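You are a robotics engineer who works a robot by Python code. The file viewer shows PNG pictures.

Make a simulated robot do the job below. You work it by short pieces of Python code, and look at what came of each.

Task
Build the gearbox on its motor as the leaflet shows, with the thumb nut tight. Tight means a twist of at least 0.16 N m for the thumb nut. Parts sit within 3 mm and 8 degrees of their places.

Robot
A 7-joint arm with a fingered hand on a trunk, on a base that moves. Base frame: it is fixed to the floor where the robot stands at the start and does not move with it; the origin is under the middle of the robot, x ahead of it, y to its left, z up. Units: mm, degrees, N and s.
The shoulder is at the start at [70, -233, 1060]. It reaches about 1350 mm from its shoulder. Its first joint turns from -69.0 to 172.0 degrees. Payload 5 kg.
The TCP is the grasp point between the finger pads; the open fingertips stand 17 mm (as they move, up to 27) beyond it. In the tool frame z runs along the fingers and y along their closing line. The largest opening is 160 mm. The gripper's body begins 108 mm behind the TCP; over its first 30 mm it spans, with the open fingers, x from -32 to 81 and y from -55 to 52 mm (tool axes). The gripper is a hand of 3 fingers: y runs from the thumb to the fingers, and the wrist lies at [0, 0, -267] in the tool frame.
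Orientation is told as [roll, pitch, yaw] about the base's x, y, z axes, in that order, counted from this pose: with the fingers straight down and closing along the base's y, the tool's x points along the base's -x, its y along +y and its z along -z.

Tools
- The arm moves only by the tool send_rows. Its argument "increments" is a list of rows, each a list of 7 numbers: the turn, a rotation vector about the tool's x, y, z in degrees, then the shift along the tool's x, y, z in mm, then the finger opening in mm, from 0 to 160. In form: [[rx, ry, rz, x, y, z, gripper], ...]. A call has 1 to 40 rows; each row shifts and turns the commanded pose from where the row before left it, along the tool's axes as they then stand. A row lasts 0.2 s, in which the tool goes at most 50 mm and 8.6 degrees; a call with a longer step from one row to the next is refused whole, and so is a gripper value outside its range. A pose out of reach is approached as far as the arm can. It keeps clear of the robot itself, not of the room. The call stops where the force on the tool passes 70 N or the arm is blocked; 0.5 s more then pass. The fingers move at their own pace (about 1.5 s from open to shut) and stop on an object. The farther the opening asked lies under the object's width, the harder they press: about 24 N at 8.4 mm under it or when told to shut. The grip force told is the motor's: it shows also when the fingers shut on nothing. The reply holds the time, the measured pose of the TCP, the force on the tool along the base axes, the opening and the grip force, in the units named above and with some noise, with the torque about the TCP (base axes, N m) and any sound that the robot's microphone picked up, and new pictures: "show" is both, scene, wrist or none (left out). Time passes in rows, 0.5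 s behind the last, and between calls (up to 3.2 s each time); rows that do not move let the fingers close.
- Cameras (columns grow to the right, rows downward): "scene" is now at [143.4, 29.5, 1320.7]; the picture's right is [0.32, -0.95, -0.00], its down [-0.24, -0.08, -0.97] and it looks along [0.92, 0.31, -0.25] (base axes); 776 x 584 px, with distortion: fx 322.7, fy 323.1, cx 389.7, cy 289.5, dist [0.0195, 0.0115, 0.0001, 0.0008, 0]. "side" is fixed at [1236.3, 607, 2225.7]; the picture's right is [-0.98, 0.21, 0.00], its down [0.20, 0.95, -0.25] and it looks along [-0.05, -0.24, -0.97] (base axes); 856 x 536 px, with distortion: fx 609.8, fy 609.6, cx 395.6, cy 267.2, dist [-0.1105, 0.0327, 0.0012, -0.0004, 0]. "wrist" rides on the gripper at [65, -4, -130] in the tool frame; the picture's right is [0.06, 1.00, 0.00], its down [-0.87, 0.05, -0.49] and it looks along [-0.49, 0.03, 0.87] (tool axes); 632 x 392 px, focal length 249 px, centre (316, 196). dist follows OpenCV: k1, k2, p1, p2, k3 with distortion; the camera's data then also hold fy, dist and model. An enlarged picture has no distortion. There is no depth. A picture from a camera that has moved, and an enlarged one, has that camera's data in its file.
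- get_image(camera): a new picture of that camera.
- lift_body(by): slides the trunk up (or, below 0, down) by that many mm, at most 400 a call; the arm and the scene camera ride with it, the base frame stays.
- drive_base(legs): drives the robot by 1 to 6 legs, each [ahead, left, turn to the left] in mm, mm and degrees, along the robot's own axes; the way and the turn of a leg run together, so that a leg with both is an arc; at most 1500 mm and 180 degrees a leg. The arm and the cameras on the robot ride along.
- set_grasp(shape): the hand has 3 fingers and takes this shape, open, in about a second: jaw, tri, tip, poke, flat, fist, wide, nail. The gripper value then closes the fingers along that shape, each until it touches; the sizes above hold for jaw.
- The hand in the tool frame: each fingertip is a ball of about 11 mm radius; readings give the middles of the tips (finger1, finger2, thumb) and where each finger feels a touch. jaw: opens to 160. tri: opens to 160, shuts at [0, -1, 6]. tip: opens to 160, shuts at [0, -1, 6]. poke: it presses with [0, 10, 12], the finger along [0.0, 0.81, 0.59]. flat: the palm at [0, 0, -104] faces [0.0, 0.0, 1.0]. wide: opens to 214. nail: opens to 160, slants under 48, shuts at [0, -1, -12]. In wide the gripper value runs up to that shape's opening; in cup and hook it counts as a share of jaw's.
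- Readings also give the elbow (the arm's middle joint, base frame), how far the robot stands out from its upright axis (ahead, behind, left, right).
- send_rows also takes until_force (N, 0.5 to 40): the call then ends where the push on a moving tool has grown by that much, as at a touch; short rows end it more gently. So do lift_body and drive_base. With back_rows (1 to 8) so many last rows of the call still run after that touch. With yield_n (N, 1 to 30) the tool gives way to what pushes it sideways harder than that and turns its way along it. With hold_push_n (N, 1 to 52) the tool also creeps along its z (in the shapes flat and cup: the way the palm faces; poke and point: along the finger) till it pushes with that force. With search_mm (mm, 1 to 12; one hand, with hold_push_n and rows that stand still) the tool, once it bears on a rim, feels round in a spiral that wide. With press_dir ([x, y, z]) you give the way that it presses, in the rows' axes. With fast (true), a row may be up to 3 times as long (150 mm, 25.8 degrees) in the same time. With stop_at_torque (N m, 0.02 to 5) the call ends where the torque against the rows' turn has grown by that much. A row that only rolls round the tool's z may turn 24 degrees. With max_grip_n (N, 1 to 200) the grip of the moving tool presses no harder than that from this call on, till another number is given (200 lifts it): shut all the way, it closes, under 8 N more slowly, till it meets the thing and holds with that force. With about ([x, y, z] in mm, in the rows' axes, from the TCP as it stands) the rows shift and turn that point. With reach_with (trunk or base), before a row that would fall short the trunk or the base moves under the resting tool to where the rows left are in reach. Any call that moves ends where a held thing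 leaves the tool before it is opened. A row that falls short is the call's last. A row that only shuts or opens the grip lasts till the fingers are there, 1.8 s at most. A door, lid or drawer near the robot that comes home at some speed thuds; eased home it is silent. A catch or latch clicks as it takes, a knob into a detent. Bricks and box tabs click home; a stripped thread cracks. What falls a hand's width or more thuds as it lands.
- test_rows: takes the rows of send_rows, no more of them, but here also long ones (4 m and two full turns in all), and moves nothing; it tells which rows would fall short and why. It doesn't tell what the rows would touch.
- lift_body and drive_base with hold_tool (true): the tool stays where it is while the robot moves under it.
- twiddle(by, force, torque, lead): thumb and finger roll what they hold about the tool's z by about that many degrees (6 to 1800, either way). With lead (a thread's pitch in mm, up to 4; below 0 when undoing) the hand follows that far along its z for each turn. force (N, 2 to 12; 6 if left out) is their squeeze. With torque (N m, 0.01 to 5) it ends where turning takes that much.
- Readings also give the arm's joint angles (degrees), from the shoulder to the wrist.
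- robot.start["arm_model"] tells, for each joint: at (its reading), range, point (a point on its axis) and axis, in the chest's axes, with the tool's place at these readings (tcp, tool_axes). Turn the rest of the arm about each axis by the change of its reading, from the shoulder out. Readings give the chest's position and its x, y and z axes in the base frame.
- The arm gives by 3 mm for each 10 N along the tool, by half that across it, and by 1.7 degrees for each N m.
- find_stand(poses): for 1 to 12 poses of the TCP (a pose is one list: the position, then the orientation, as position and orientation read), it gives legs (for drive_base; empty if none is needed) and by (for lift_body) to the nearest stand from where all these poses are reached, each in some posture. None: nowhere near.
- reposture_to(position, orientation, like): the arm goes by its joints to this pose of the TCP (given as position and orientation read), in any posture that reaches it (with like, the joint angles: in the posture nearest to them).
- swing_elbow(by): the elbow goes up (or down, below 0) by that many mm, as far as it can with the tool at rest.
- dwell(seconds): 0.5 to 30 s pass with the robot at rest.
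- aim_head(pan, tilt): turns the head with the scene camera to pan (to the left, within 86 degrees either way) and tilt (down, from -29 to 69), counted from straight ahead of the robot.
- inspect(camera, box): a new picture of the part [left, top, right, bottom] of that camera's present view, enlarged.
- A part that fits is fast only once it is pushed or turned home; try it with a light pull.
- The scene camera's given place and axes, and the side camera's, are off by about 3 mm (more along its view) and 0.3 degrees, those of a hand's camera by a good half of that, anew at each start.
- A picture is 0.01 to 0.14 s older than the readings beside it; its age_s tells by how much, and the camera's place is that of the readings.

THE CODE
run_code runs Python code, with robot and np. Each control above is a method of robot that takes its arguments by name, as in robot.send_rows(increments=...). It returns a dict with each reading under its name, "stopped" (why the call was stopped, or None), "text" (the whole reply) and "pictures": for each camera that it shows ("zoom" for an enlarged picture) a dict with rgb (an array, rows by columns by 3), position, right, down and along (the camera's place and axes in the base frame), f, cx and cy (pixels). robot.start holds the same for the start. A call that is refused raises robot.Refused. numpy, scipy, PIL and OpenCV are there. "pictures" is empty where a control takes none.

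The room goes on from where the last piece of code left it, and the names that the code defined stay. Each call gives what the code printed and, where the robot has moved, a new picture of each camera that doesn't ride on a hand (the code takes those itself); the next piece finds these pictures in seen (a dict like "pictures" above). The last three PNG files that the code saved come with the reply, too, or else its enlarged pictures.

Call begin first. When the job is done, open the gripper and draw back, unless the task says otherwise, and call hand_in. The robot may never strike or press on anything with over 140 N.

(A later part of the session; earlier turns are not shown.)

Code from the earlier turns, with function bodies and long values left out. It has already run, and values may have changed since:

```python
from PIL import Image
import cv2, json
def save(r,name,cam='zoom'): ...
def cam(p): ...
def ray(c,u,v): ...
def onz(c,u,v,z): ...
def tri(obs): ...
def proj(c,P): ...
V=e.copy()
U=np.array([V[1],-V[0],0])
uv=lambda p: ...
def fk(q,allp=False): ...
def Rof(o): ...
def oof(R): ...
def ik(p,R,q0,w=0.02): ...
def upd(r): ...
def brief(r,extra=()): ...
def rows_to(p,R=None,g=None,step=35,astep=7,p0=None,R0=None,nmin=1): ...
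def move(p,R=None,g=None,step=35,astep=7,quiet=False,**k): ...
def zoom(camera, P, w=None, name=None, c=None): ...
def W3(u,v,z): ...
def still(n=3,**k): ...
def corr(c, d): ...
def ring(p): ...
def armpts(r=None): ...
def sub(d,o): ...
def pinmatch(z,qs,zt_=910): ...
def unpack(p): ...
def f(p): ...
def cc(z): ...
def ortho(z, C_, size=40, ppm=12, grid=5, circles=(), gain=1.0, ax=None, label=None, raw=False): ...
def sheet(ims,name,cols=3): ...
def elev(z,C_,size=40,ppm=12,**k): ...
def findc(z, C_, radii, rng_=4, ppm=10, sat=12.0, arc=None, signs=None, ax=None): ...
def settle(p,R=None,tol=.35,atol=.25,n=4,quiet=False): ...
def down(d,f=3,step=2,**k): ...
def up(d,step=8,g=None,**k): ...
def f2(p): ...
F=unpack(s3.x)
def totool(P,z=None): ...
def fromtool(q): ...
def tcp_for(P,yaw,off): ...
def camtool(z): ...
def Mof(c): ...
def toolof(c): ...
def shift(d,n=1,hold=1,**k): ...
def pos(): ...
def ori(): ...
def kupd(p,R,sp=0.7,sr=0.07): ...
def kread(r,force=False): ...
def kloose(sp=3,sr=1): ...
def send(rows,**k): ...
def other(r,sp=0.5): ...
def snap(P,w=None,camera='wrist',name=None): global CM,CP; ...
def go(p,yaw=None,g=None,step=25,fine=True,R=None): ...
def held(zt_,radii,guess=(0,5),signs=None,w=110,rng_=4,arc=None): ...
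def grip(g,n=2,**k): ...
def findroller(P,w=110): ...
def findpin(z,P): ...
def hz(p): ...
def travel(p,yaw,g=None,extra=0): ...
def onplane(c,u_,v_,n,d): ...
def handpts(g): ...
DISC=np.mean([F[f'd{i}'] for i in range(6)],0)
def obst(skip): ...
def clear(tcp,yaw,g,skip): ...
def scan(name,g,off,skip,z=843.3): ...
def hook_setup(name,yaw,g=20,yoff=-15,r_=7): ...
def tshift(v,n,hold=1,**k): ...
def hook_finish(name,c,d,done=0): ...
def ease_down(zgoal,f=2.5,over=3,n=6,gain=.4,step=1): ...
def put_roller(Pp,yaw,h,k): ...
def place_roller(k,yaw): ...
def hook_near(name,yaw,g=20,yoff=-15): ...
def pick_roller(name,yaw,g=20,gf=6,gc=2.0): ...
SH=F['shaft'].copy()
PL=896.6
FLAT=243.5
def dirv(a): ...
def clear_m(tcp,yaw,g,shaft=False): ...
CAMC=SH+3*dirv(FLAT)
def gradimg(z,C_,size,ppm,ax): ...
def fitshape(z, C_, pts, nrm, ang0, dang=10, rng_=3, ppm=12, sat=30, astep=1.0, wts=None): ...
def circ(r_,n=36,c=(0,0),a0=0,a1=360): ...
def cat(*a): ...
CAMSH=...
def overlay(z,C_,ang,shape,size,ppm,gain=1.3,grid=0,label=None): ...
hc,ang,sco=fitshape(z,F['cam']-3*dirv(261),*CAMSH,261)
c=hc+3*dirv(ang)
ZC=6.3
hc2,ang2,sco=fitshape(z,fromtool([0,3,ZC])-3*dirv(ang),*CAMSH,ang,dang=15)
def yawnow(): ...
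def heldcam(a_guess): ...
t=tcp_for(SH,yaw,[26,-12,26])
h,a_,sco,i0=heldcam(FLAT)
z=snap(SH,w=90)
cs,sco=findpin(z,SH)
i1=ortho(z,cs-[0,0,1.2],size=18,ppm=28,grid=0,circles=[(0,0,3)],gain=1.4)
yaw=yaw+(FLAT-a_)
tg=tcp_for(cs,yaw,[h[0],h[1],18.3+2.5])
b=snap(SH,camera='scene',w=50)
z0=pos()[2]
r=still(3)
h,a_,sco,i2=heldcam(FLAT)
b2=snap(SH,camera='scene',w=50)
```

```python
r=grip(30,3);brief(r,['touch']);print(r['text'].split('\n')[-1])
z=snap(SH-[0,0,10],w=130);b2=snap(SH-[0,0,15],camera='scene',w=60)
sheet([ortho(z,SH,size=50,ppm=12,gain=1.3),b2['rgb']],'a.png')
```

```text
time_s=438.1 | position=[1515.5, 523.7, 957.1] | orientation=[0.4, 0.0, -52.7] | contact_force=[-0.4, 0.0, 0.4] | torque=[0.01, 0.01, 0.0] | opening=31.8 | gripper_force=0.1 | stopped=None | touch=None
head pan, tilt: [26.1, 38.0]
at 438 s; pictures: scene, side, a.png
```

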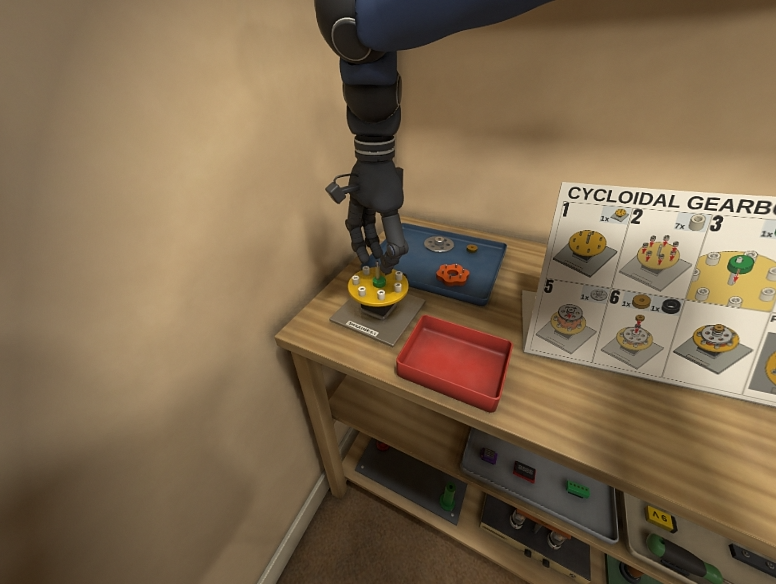

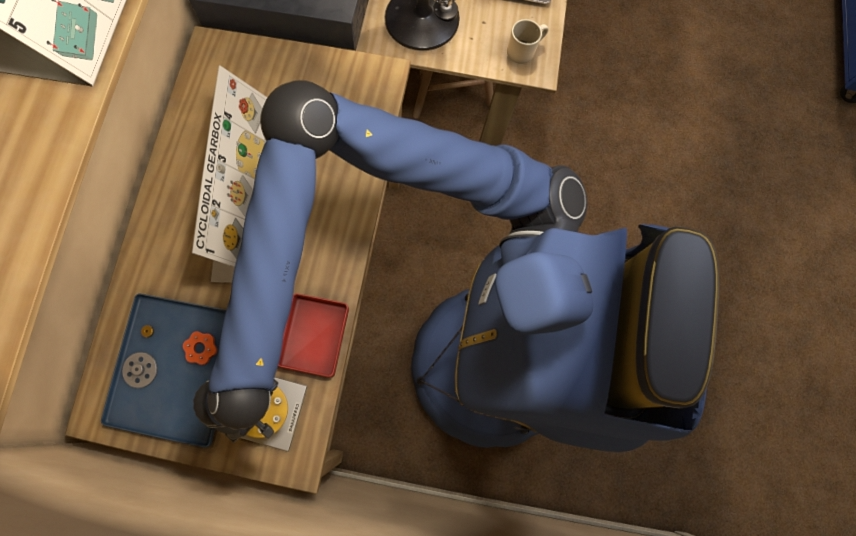

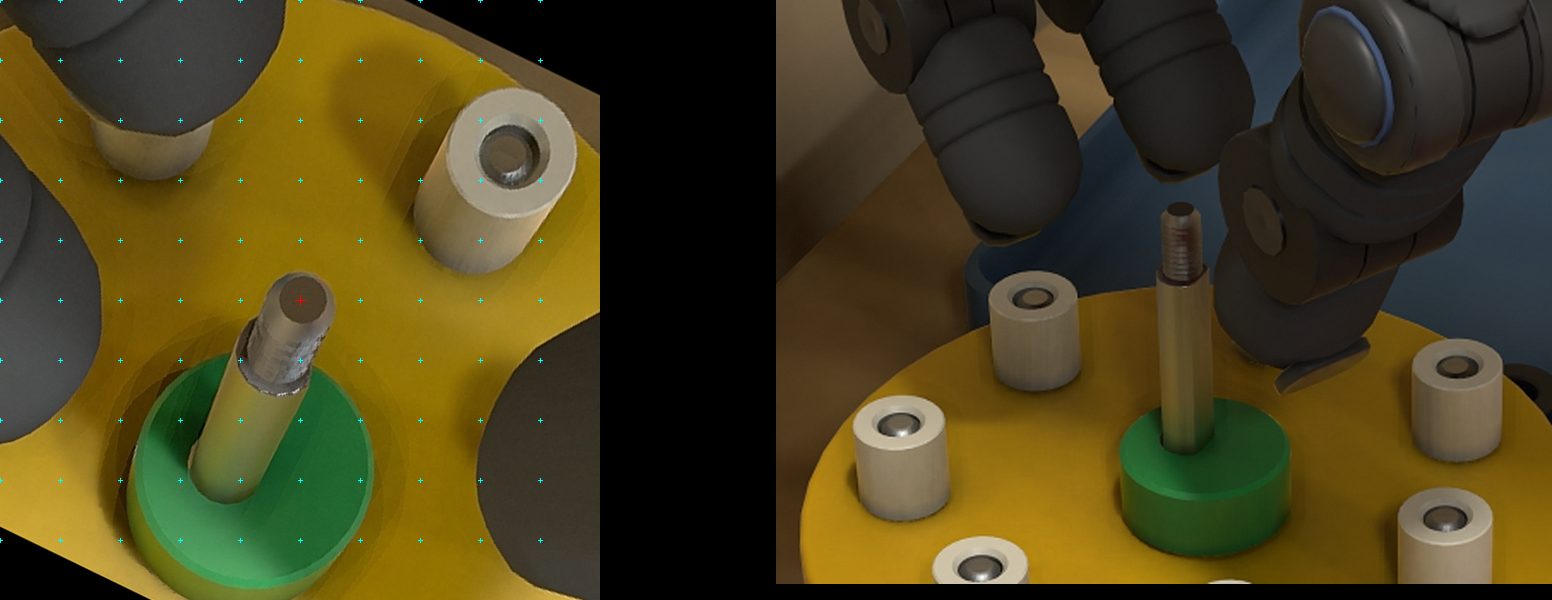

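```python
go([*pos()[:2],975],fine=False)
go(tcp_for(SH,-23,[50,-4,0])*[1,1,0]+[0,0,975],-23,g=84)
z=snap(SH-[0,0,42],w=260)
rc=[findc(z,F[f'p{k}'],[6.9,3.35],signs=[0,0],rng_=2.5) for k in range(7)]
print([(np.round(c-F[f'p{k}'],1)[:2].tolist(),round(s_,2)) for k,(c,s_) in enumerate(rc)])
z2=snap(SH-[0,0,42],w=90);cm,sco=findc(z2,CAMC*[1,1,0]+[0,0,PL+12],[12.2]);m=np.mean([c for c,_ in rc],0);print('ring centre',m,'cam',cm-m,np.degrees(np.arctan2(*(cm-m)[1::-1]))%360,sco)
def cyc(off,n=120):
    t=np.linspace(0,2*np.pi,n,endpoint=False);Cc=44*np.c_[np.cos(t),np.sin(t)]-3*np.c_[np.cos(7*t),np.sin(7*t)]
    T=44*np.c_[-np.sin(t),np.cos(t)]-21*np.c_[-np.sin(7*t),np.cos(7*t)];N=np.c_[T[:,1],-T[:,0]];N/=np.linalg.norm(N,axis=1)[:,None]
    return Cc-off*N,N
prof=cyc(7.2,720)[0]
def ballpos(rel,x,sgn):
    c_,s_=np.cos(np.radians(rel)),np.sin(np.radians(rel));P=prof@np.array([[c_,s_],[-s_,c_]])
    ys=np.arange(60,20,-.1)*sgn
    for y in ys:
        if np.hypot(P[:,0]-x,P[:,1]-y).min()<10: return y
def discgrip(yaw):
    # part frame rotated into (x'=dir yaw, y'=dir yaw+90)
    rel=FLAT-yaw;return [(15,ballpos(rel,15,1)),(-15,ballpos(rel,-15,1)),(0,ballpos(rel,0,-1))]
for yaw in np.arange(3.5,360,30)-90:
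    B_=discgrip(yaw);res=[]
    for extra in (0,4):
      for hgt in np.arange(0,16,.5):
        ok=True
        for (x,y),sl in zip(B_,(.6,.6,.45)):
            t=np.linspace(0,28,10)[:,None];sg=np.sign(y)
            P=CAMC*[1,1,0]+x*dirv(yaw)+(y+sg*extra)*dirv(yaw+90)+[0,0,PL+hgt+12.3]+t*(sg*sl*dirv(yaw+90)+[0,0,np.sqrt(1-sl**2)])
            for k in range(7):
                d=np.maximum(np.linalg.norm((P-F[f'p{k}'])[:,:2],axis=1)-7,0)
                if np.hypot(d,np.maximum(P[:,2]-910.7,0)).min()<11: ok=False
        if ok: break
      res.append(hgt)
    print(yaw,np.round(B_,1).tolist(),'lowest disc bottom',res)
Image.fromarray(z['rgb']).save('a.png')
```

```text
[([-1.0, 0.3], np.float64(0.66)), ([-1.1, 0.2], np.float64(0.7)), ([-1.1, 0.0], np.float64(0.49)), ([-1.1, 0.6], np.float64(0.65)), ([-1.4, 0.2], np.float64(0.68)), ([-1.1, -0.3], np.float64(0.64)), ([-0.8, -0.0], np.float64(0.61))]
ring centre [1516.41  525.49  910.65] cam [-0.96 -2.43 -2.05] 248.3229909456079 0.5371918133419048
-86.5 [[15.0, 46.3], [-15.0, 46.3], [0.0, -43.8]] lowest disc bottom [np.float64(13.0), np.float64(13.0)]
-56.5 [[15.0, 44.7], [-15.0, 44.7], [0.0, -49.8]] lowest disc bottom [np.float64(12.5), np.float64(12.5)]
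-26.5 [[15.0, 46.3], [-15.0, 46.3], [0.0, -43.8]] lowest disc bottom [np.float64(13.0), np.float64(13.0)]
3.5 [[15.0, 44.7], [-15.0, 44.7], [0.0, -49.8]] lowest disc bottom [np.float64(12.5), np.float64(12.5)]
33.5 [[15.0, 46.3], [-15.0, 46.3], [0.0, -43.8]] lowest disc bottom [np.float64(13.0), np.float64(13.0)]
63.5 [[15.0, 44.7], [-15.0, 44.7], [0.0, -49.8]] lowest disc bottom [np.float64(13.0), np.float64(13.0)]
93.5 [[15.0, 46.3], [-15.0, 46.3], [0.0, -43.8]] lowest disc bottom [np.float64(12.5), np.float64(12.0)]
123.5 [[15.0, 44.7], [-15.0, 44.7], [0.0, -49.8]] lowest disc bottom [np.float64(13.0), np.float64(13.0)]
153.5 [[15.0, 46.3], [-15.0, 46.3], [0.0, -43.8]] lowest disc bottom [np.float64(8.5), np.float64(5.0)]
183.5 [[15.0, 44.7], [-15.0, 44.7], [0.0, -49.8]] lowest disc bottom [np.float64(13.0), np.float64(13.0)]
213.5 [[15.0, 46.3], [-15.0, 46.3], [0.0, -43.8]] lowest disc bottom [np.float64(12.5), np.float64(12.0)]
243.5 [[15.0, 44.7], [-15.0, 44.7], [0.0, -49.8]] lowest disc bottom [np.float64(13.0), np.float64(13.0)]
at 441 s; pictures: scene, side, a.png
```

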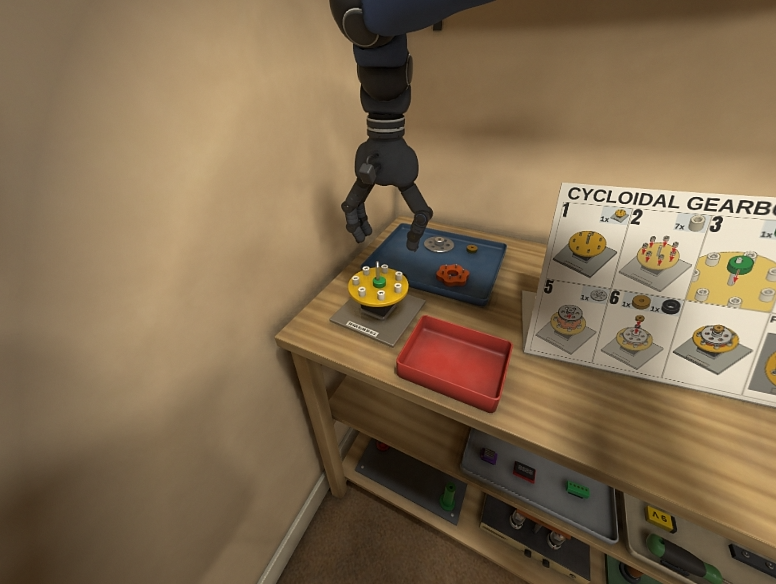

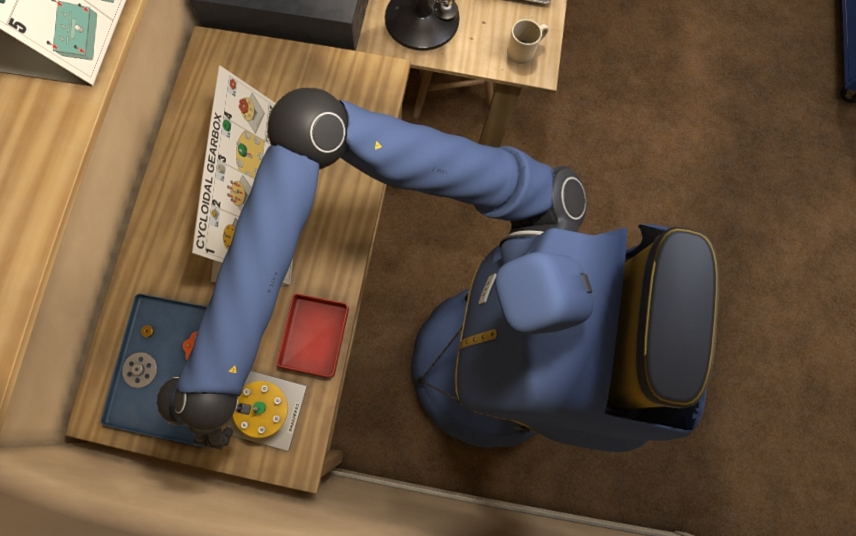

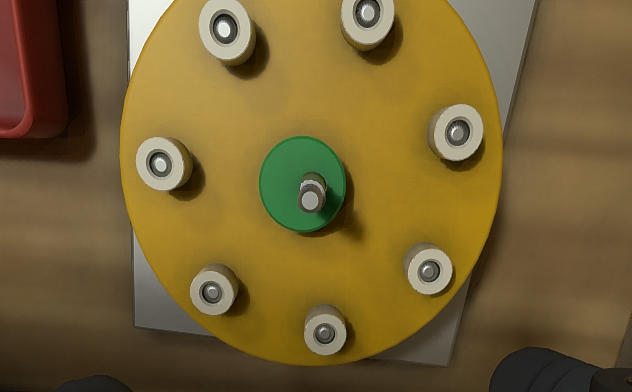

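```python
DSH=cat(cyc(7.3,144),circ(13.3,48))
DT=DISC.copy();DT[2]=836.8
travel(tcp_for(DT,-23,[25,-2,45]),-23,g=110)
z=snap(DT,w=260)
dc,da,sco=fitshape(z,DT,*DSH,247,dang=5,astep=.5,ppm=8);print(dc-DT,da,sco)
i0=overlay(z,dc,da,DSH,96,9)
sheet([i0],'a.png')
```

```text
[0.4  0.85 0.  ] 246.94999999999996 0.615879169527651
at 444 s; pictures: scene, side, a.png
```

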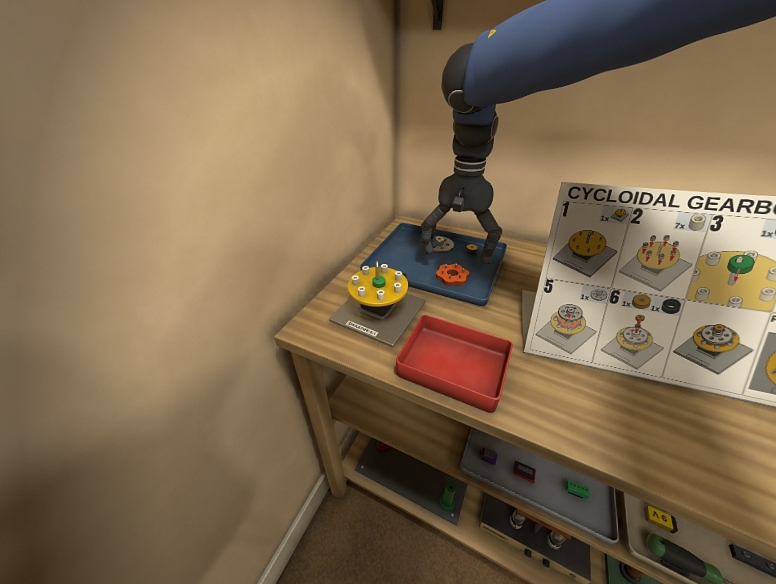

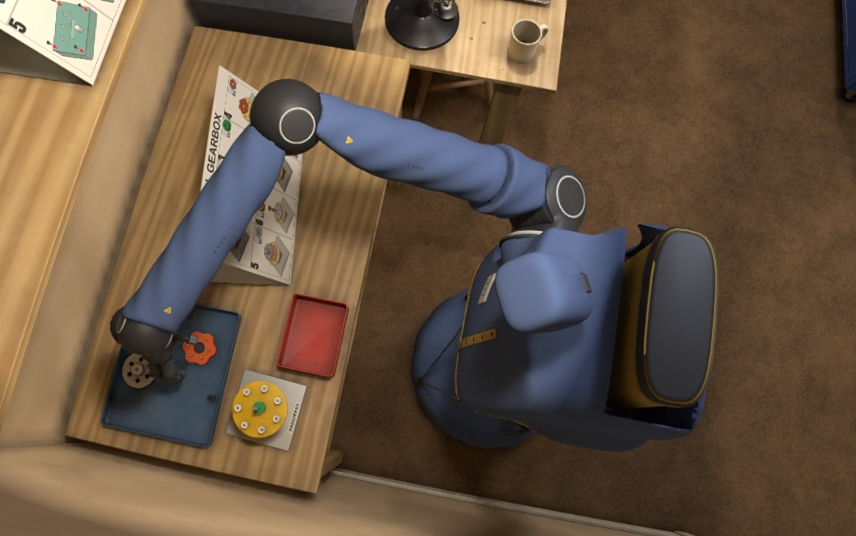

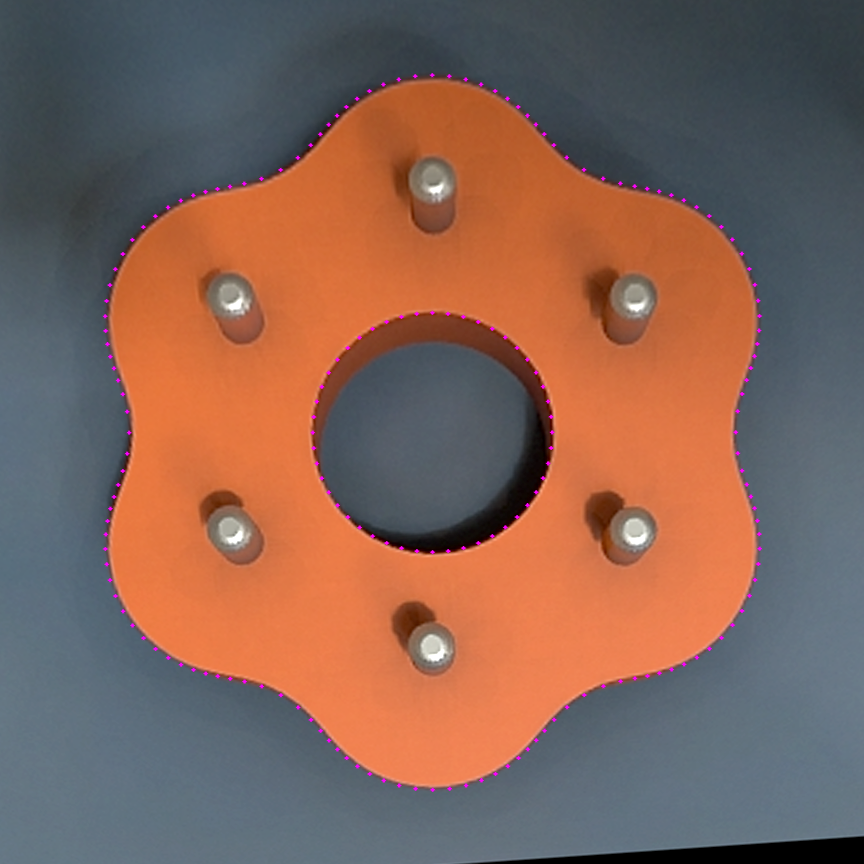

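```python
DSH=cat(cyc(7.5,144),circ(13.4,48))
yaw=da-270
t=tcp_for(dc,yaw,[0,-2.2,0]);t[2]=868;go(t,yaw,g=80)
t[2]=847;r=send(rows_to(t,Rof([0,0,yaw]),step=4),until_force=3);assert not r['stopped']
r=down(8,f=2,step=1);print('floor at tcp z',pos()[2],r.get('touch'),r['fingertips']);up(.3)
zg=pos()[2]
r=grip(55,1,max_grip_n=10);r=still(5);print('grip',r['opening'],r['gripper_force'],r.get('touch'),r['mean force'])
up(8,step=2);r=still(3);print(r['opening'],r['gripper_force'],r.get('touch'),r['fingertips'],r['mean force'])
ZD=zg-836.8;print(ZD)
def helddisc(a_guess):
    z=snap(fromtool([0,-2,ZD]),w=250);c_,a_,sco=fitshape(z,fromtool([0,-2,ZD]),*DSH,a_guess,dang=4,astep=.5,ppm=8);return totool(c_),a_,sco,overlay(z,c_,a_,DSH,96,8)
h,a_,sco,i0=helddisc(da);print(h,a_,sco)
b=snap(fromtool([0,0,10]),camera='scene',w=70)
sheet([i0,b['rgb']],'a.png')
```

```text
floor at tcp z 842.9 [None, [-15.5, 51.6, 18.9], None] [[15.2, 50.0, 5.7], [-15.3, 50.5, 5.8], [0.3, -52.1, 5.3]]
grip 64.3 9.9 [[14.1, 34.6, 7.4], [-13.6, 35.2, 6.4], [-0.7, -34.8, 6.7]] [0.08, 0.23, -0.08]
64.1 10.4 [[14.1, 34.3, 7.1], [-12.6, 35.0, 6.6], [0.1, -35.4, 7.1]] [[15.1, 42.6, 6.0], [-15.8, 43.6, 6.5], [-0.8, -44.0, 5.1]] [-0.17, 0.07, -0.83]
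6.399999999999977
[ 0.03 -0.54  6.4 ] 247.49999999999991 0.5735535824510554
at 454 s; pictures: scene, side, a.png
```

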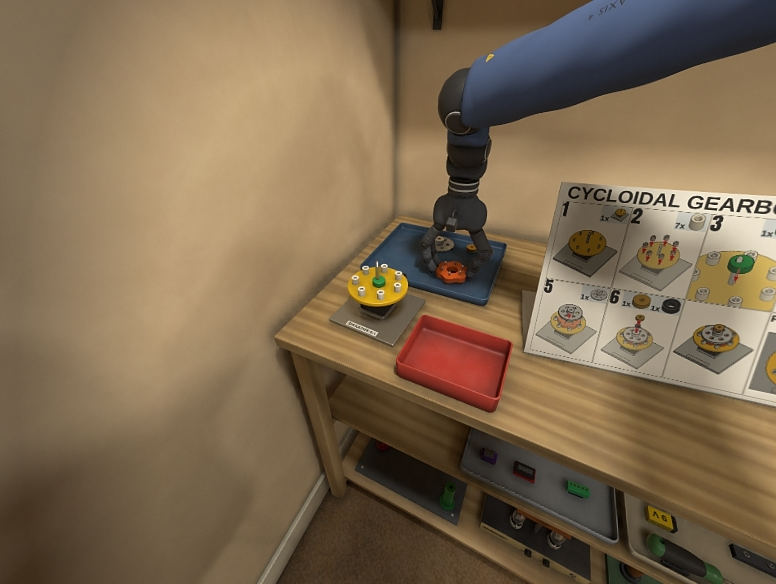

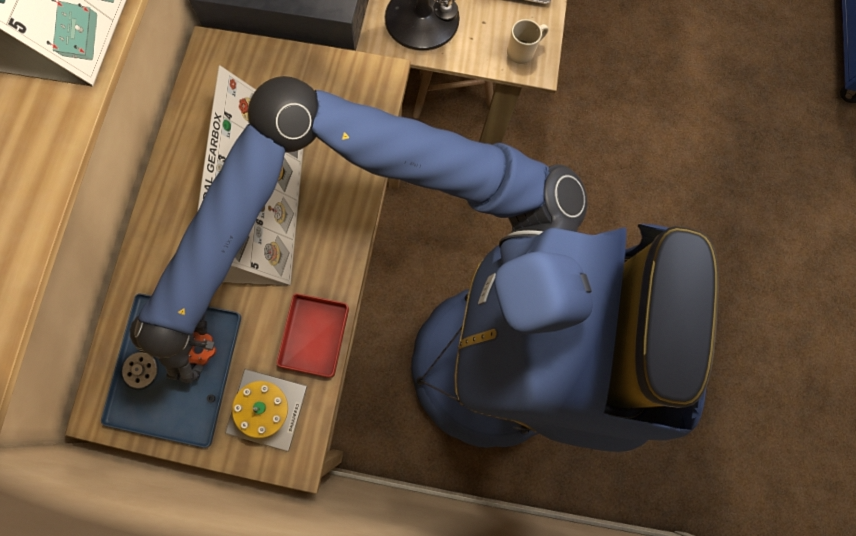

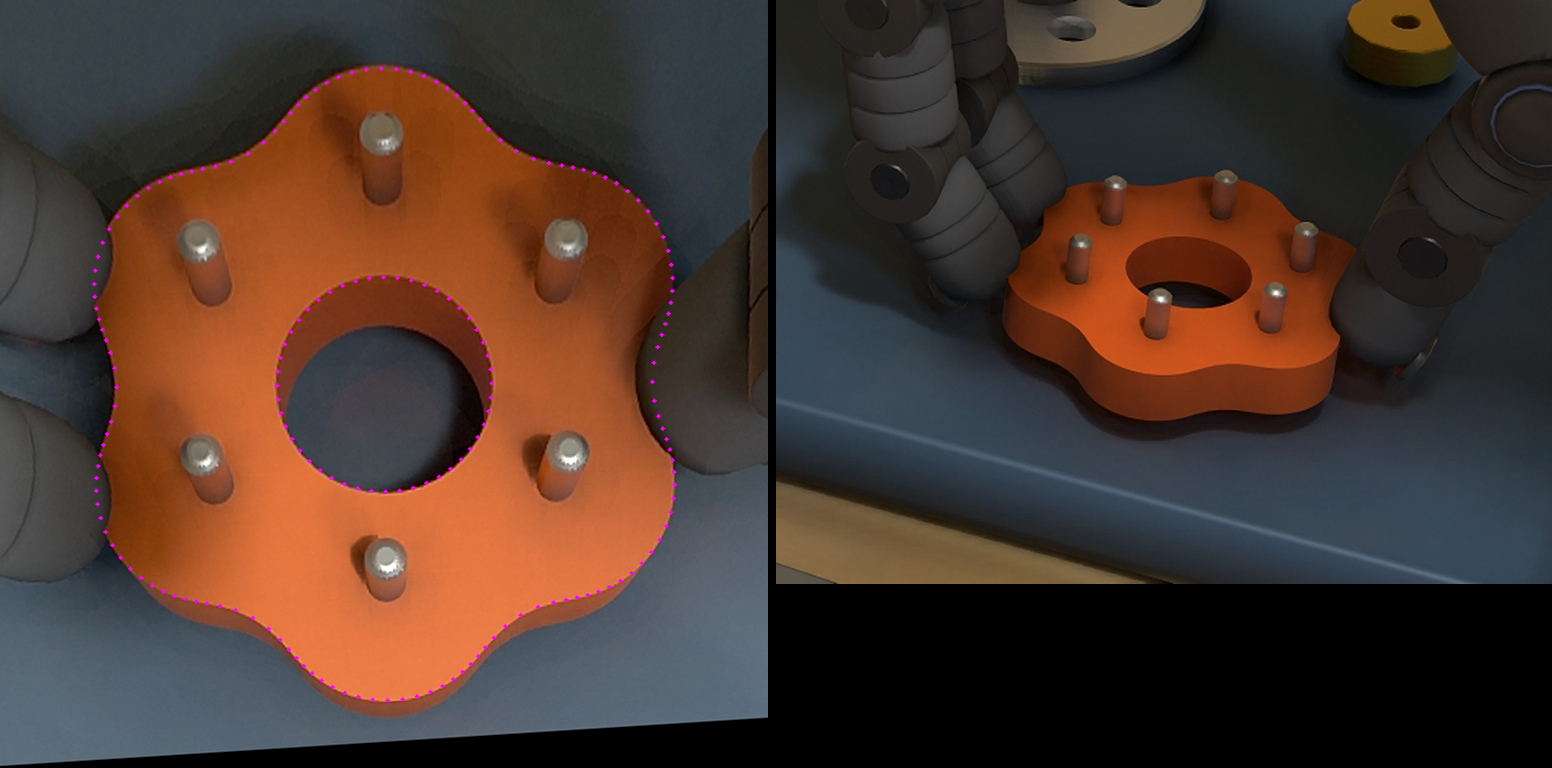

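```python
yawT=yawnow()+180+(FLAT-a_);print(yawT)
go([*pos()[:2],900],step=10,fine=False)
go(W3(1350,1030,940),40,step=20,fine=False)
go(W3(1300,1050,988),110,step=20,fine=False)
t=tcp_for(CAMC,yawT,[h[0],h[1],0]);t[2]=988;go(t,yawT,step=20)
t[2]=945;r=send(rows_to(t,Rof([0,0,yawT]),step=5),until_force=3);r=still(3);brief(r,['mean force','touch','joint angles'])
h,a_,sco,i0=helddisc(FLAT);print(h,a_,sco)
z=snap(SH-[0,0,35],w=300)
rc=[findc(z,F[f'p{k}'],[6.9,3.35],signs=[0,0],rng_=2.5) for k in range(7)]
print([(k,np.round(c-F[f'p{k}'],1)[:2].tolist(),round(float(s_),2)) for k,(c,s_) in enumerate(rc)])
z2=snap(SH,w=90);cs,sco=findpin(z2,SH);print('shaft',cs-SH,sco)
b=snap(SH-[0,0,35],camera='scene',w=80)
sheet([i0,z['rgb'],b['rgb']],'a.png',2)
```

```text
152.7113330621938
time_s=465.4 | position=[1516.3, 523.3, 943.5] | orientation=[0.1, 0.1, 152.5] | contact_force=[0.8, 0.0, -1.5] | torque=[-0.02, -0.01, -0.01] | opening=64.0 | gripper_force=10.2 | stopped=None | mean force=[0.05, 0.14, -0.26] | touch=[[13.3, 35.6, 6.8], [-12.8, 34.7, 6.6], [-0.4, -34.9, 6.8]] | joint angles=[145.9, -11.3, -122.5, 100.9, -33.7, 45.4, -56.1]
[ 0.09 -0.64  6.4 ] 243.34999999999997 0.5793418587132725
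[(0, [-1.7, 0.7], 0.39), (1, [1.8, -2.1], 0.08), (2, [-1.5, 1.2], 0.07), (3, [-1.3, -2.2], 0.29), (4, [-1.0, 3.0], 0.09), (5, [-1.7, -0.2], 0.36), (6, [-1.7, 0.3], 0.41)]
shaft [-1.9 -0.   0. ] 0.5942555282703359
at 465 s; pictures: scene, side, a.png
```

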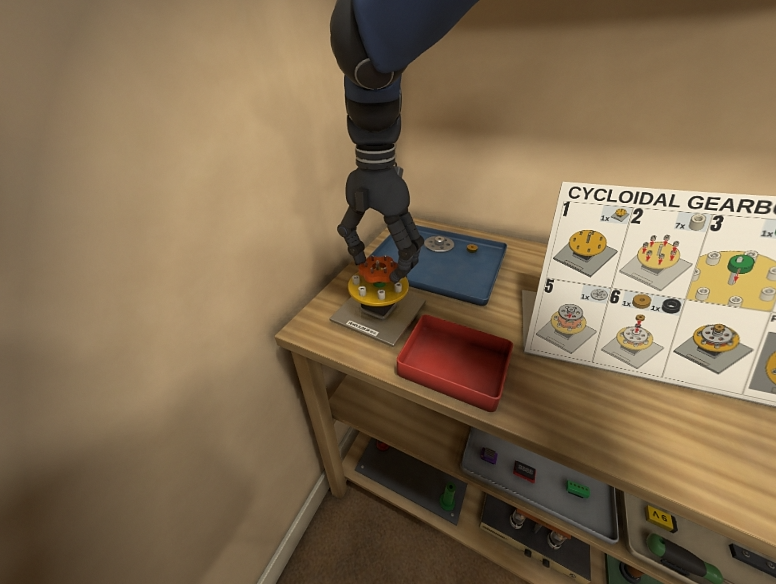

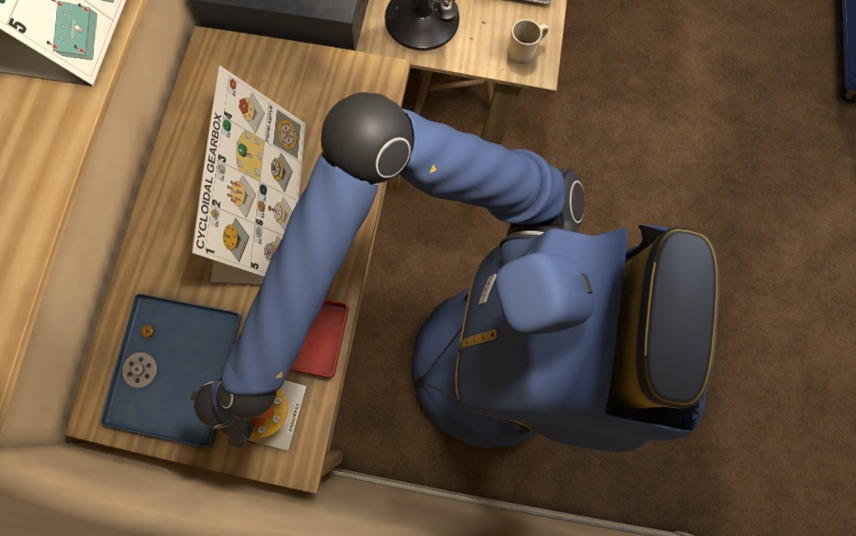

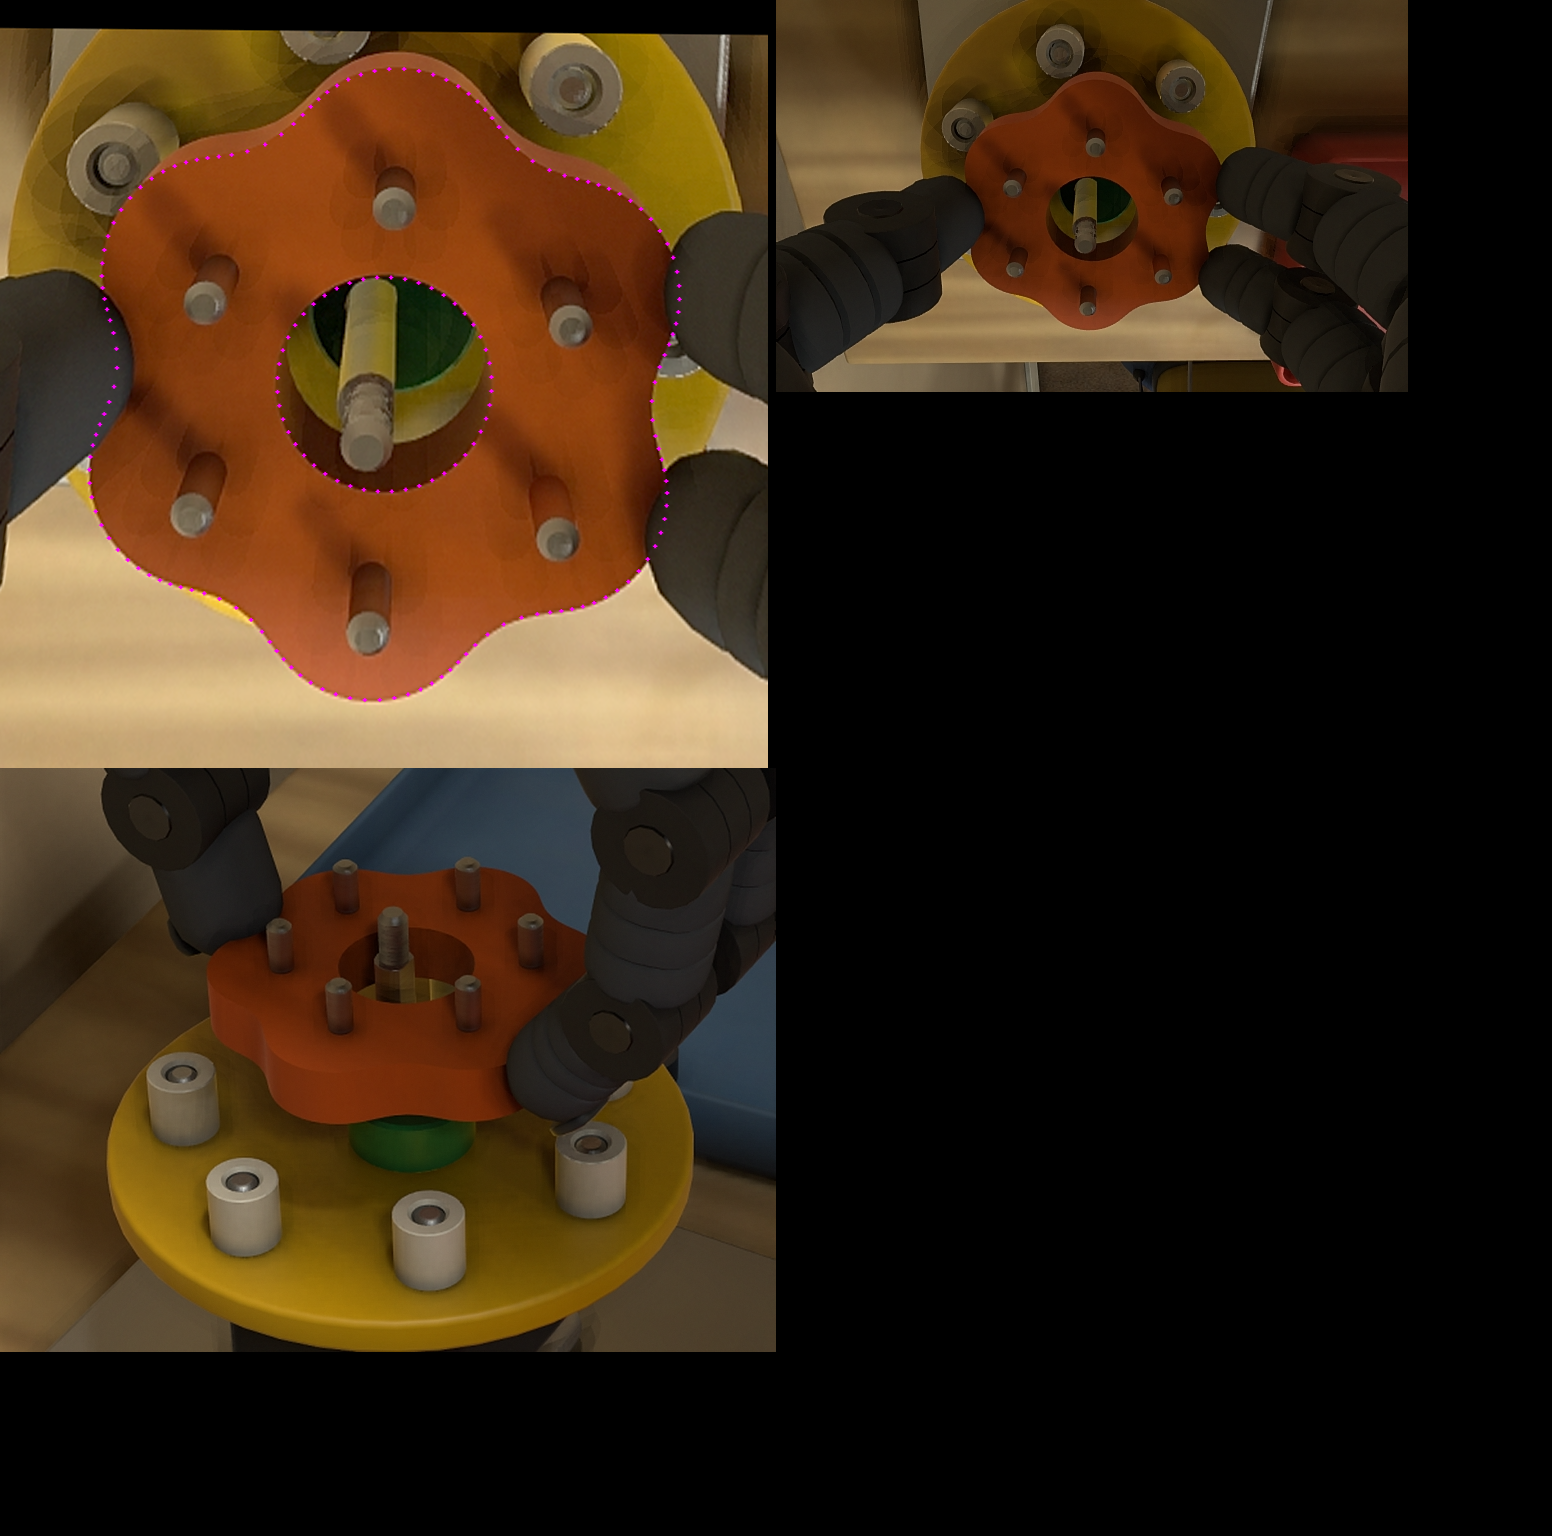

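```python
off=np.array([-1.8,0.1,0])
yawT=yawnow()+(FLAT-a_)
t=tcp_for(CAMC+off,yawT,[h[0],h[1],0]);t[2]=910.7+18.4+2.5;go(t,yawT,step=4)
h,a_,sco,i0=helddisc(FLAT);print(h,a_,sco)
rc=[]
for k in (0,5,6):
    z=snap(F[f'p{k}'],w=105);c,s_=findc(z,F[f'p{k}']+off,[6.9,3.35],signs=[0,0],rng_=2);rc.append(c-F[f'p{k}']);print(k,rc[-1],round(s_,2))
z2=snap(SH,w=90);cs,sco=findpin(z2,SH+off);print('shaft',cs-SH,sco)
print('disc centre - mapped cam centre',fromtool(h)-CAMC)
b=snap(SH-[0,0,35],camera='scene',w=70)
sheet([i0,b['rgb']],'a.png',2)
```

```text
[ 0.08 -0.64  6.4 ] 243.54999999999995 0.5582671130524587
0 [-0.93  0.6   0.  ] 0.54
5 [-1.37 -0.41  0.  ] 0.57
6 [-0.78  0.21  0.  ] 0.56
shaft [-0.98  0.11  0.  ] 0.61316417098479
disc centre - mapped cam centre [ -1.35   0.27 -26.28]
at 467 s; pictures: scene, side, a.png
```

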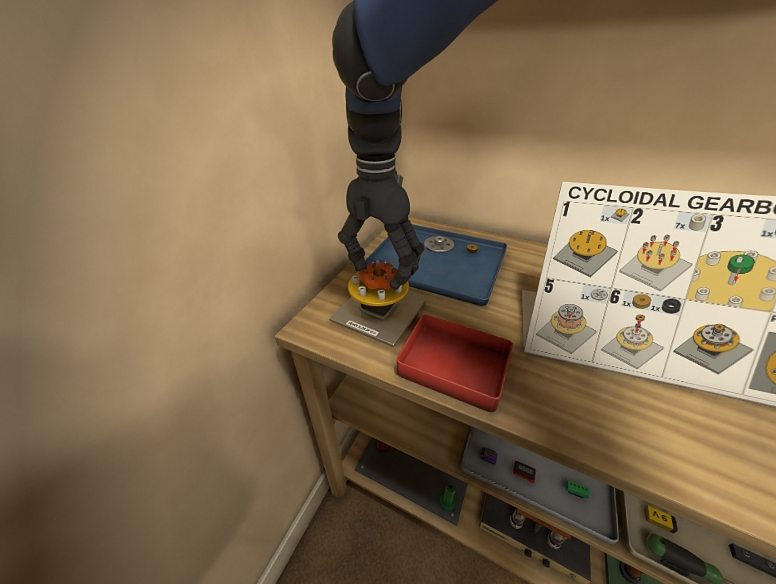

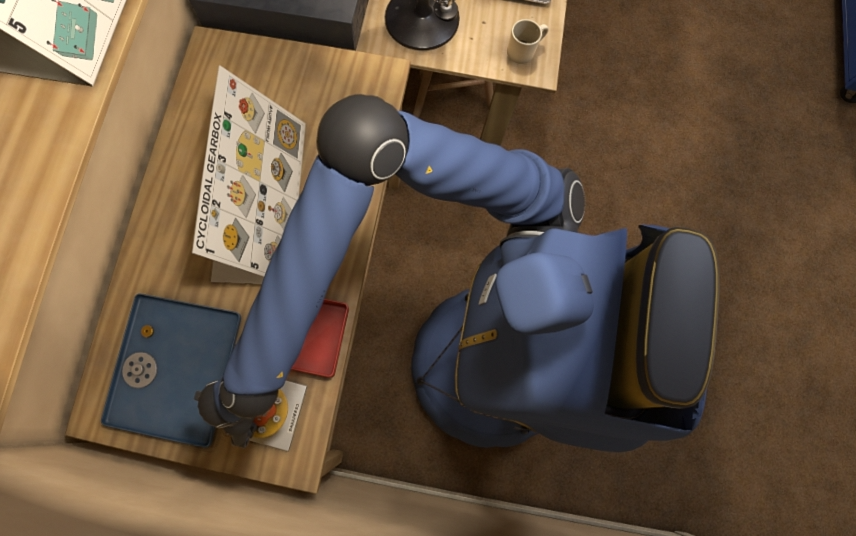

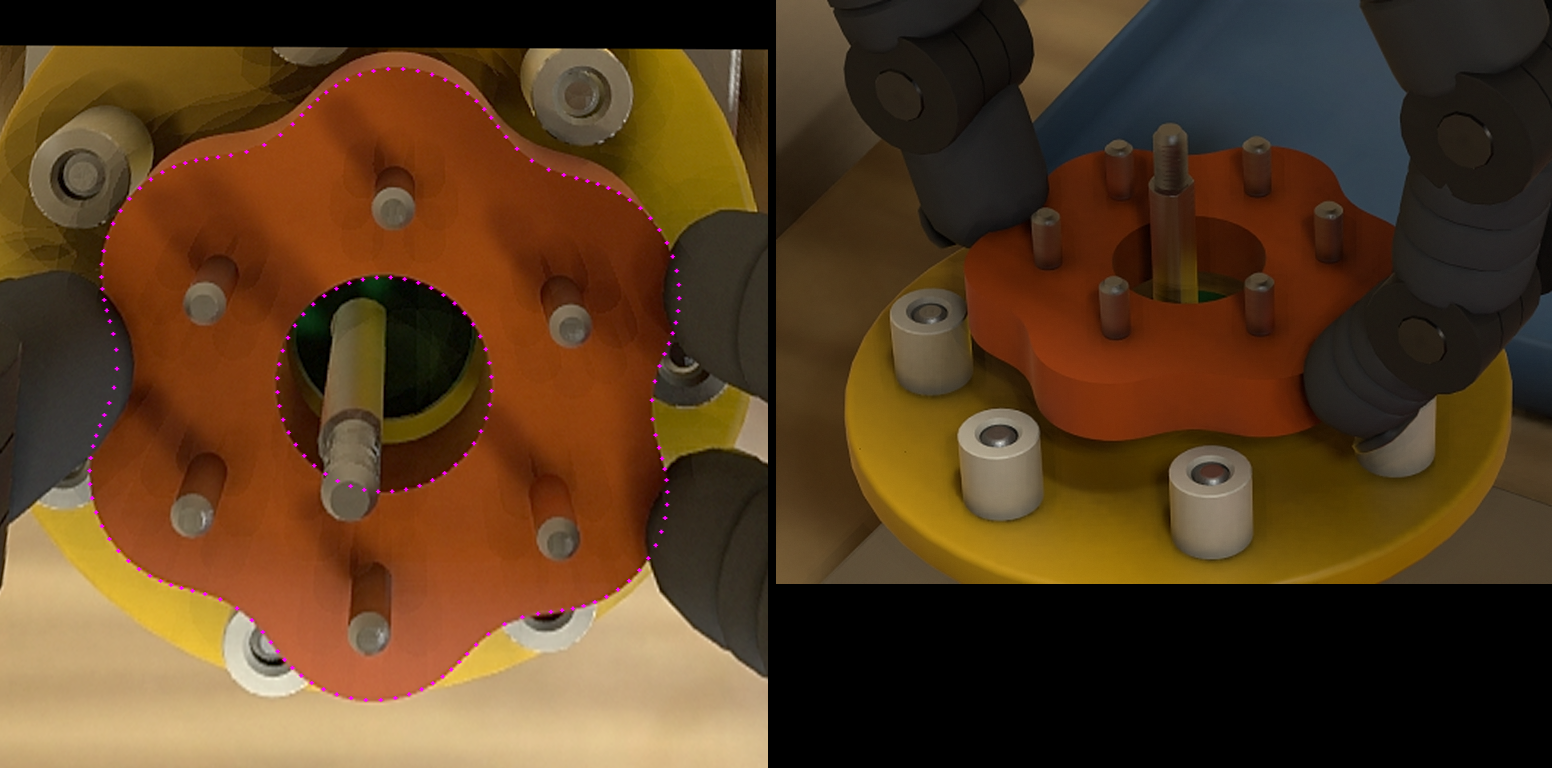

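```python
shift([0.35,-0.15,0])
z0=pos()[2]
r=down(12,f=2.2,step=.7);print('went down',z0-pos()[2],pos()[2],r['stopped'],r['contact_force']);r=still(3);print(r['mean force'],r['torque'],r.get('touch'))
h,a_,sco,i0=helddisc(FLAT);print(h,a_,sco)
b=snap(SH-[0,0,35],camera='scene',w=70)
sheet([i0,b['rgb']],'a.png',2)
```

```text
went down 3.5442767683949796 927.6 stopped in row 9: the force on the tool changed by as much as was asked; the commanded pose now lies on the row's line, as far along as the tool got [0.2, -1.0, 1.0]
[-0.27, -0.06, 0.45] [-0.03, -0.04, 0.0] [[14.2, 34.3, 6.1], [-13.1, 34.3, 7.7], [0.4, -34.7, 7.2]]
[-0.05 -0.79  6.4 ] 243.54999999999995 0.3709125692555322
at 471 s; pictures: scene, side, a.png
```

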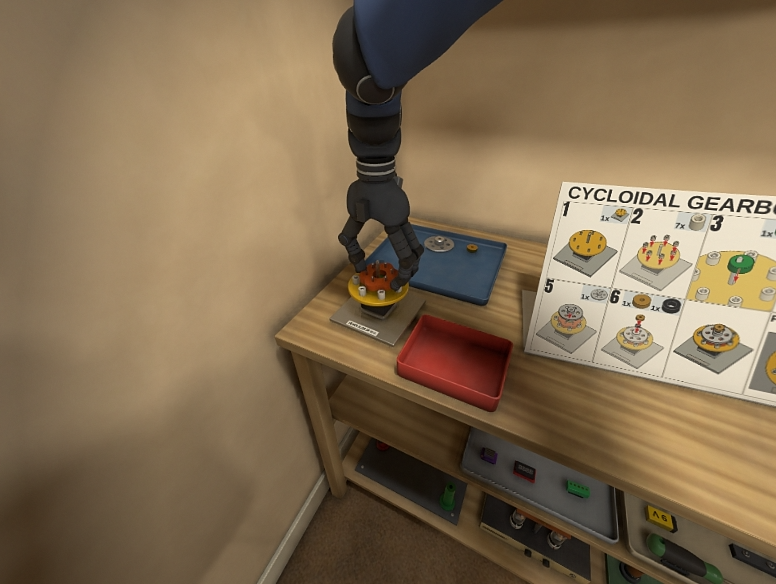

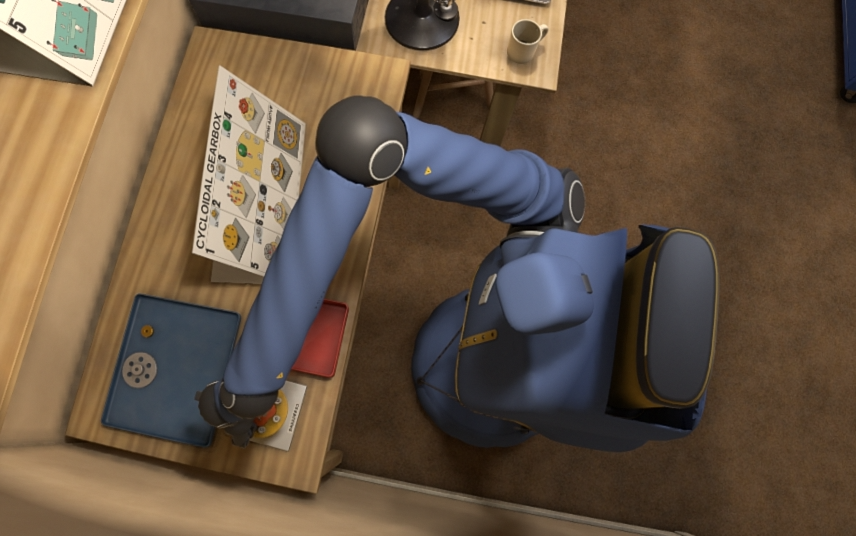

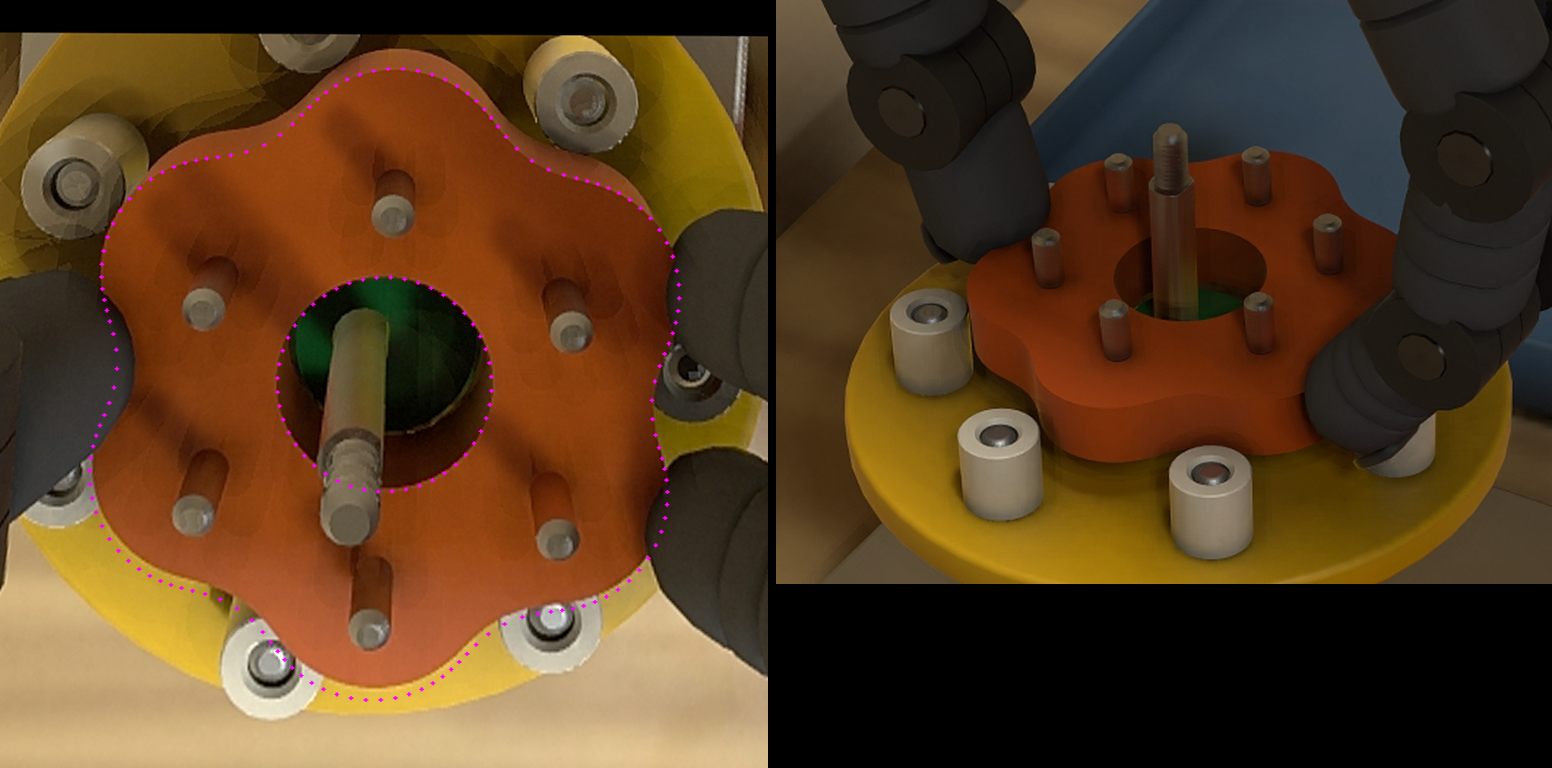

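```python
r=shift(dirv(145)*1.1,n=2,hold=3);print(r['mean force'],r['torque'])
z0=pos()[2]
r=down(7,f=2.2,step=.6);print('went down',z0-pos()[2],pos()[2],r['stopped'],r['contact_force']);r=still(3);print(r['mean force'],r['torque'],r.get('touch'))
h,a_,sco,i0=helddisc(FLAT);print(h,a_,sco)
b=snap(SH-[0,0,35],camera='scene',w=70)
sheet([i0,b['rgb']],'a.png',2)
```

```text
[-0.15, -0.03, 1.05] [-0.06, -0.05, 0.02]
went down 6.434753953454674 920.7 stopped in row 12: the force on the tool changed by as much as was asked; the commanded pose now lies on the row's line, as far along as the tool got [1.1, -1.2, 0.3]
[0.87, -1.06, 1.01] [-0.09, 0.02, 0.03] [[12.7, 37.2, 8.3], [-13.6, 34.8, 6.5], [-0.5, -35.2, 8.1]]
[ 0.21 -0.7   6.4 ] 243.54999999999995 0.5096139905415256
at 475 s; pictures: scene, side, a.png
```

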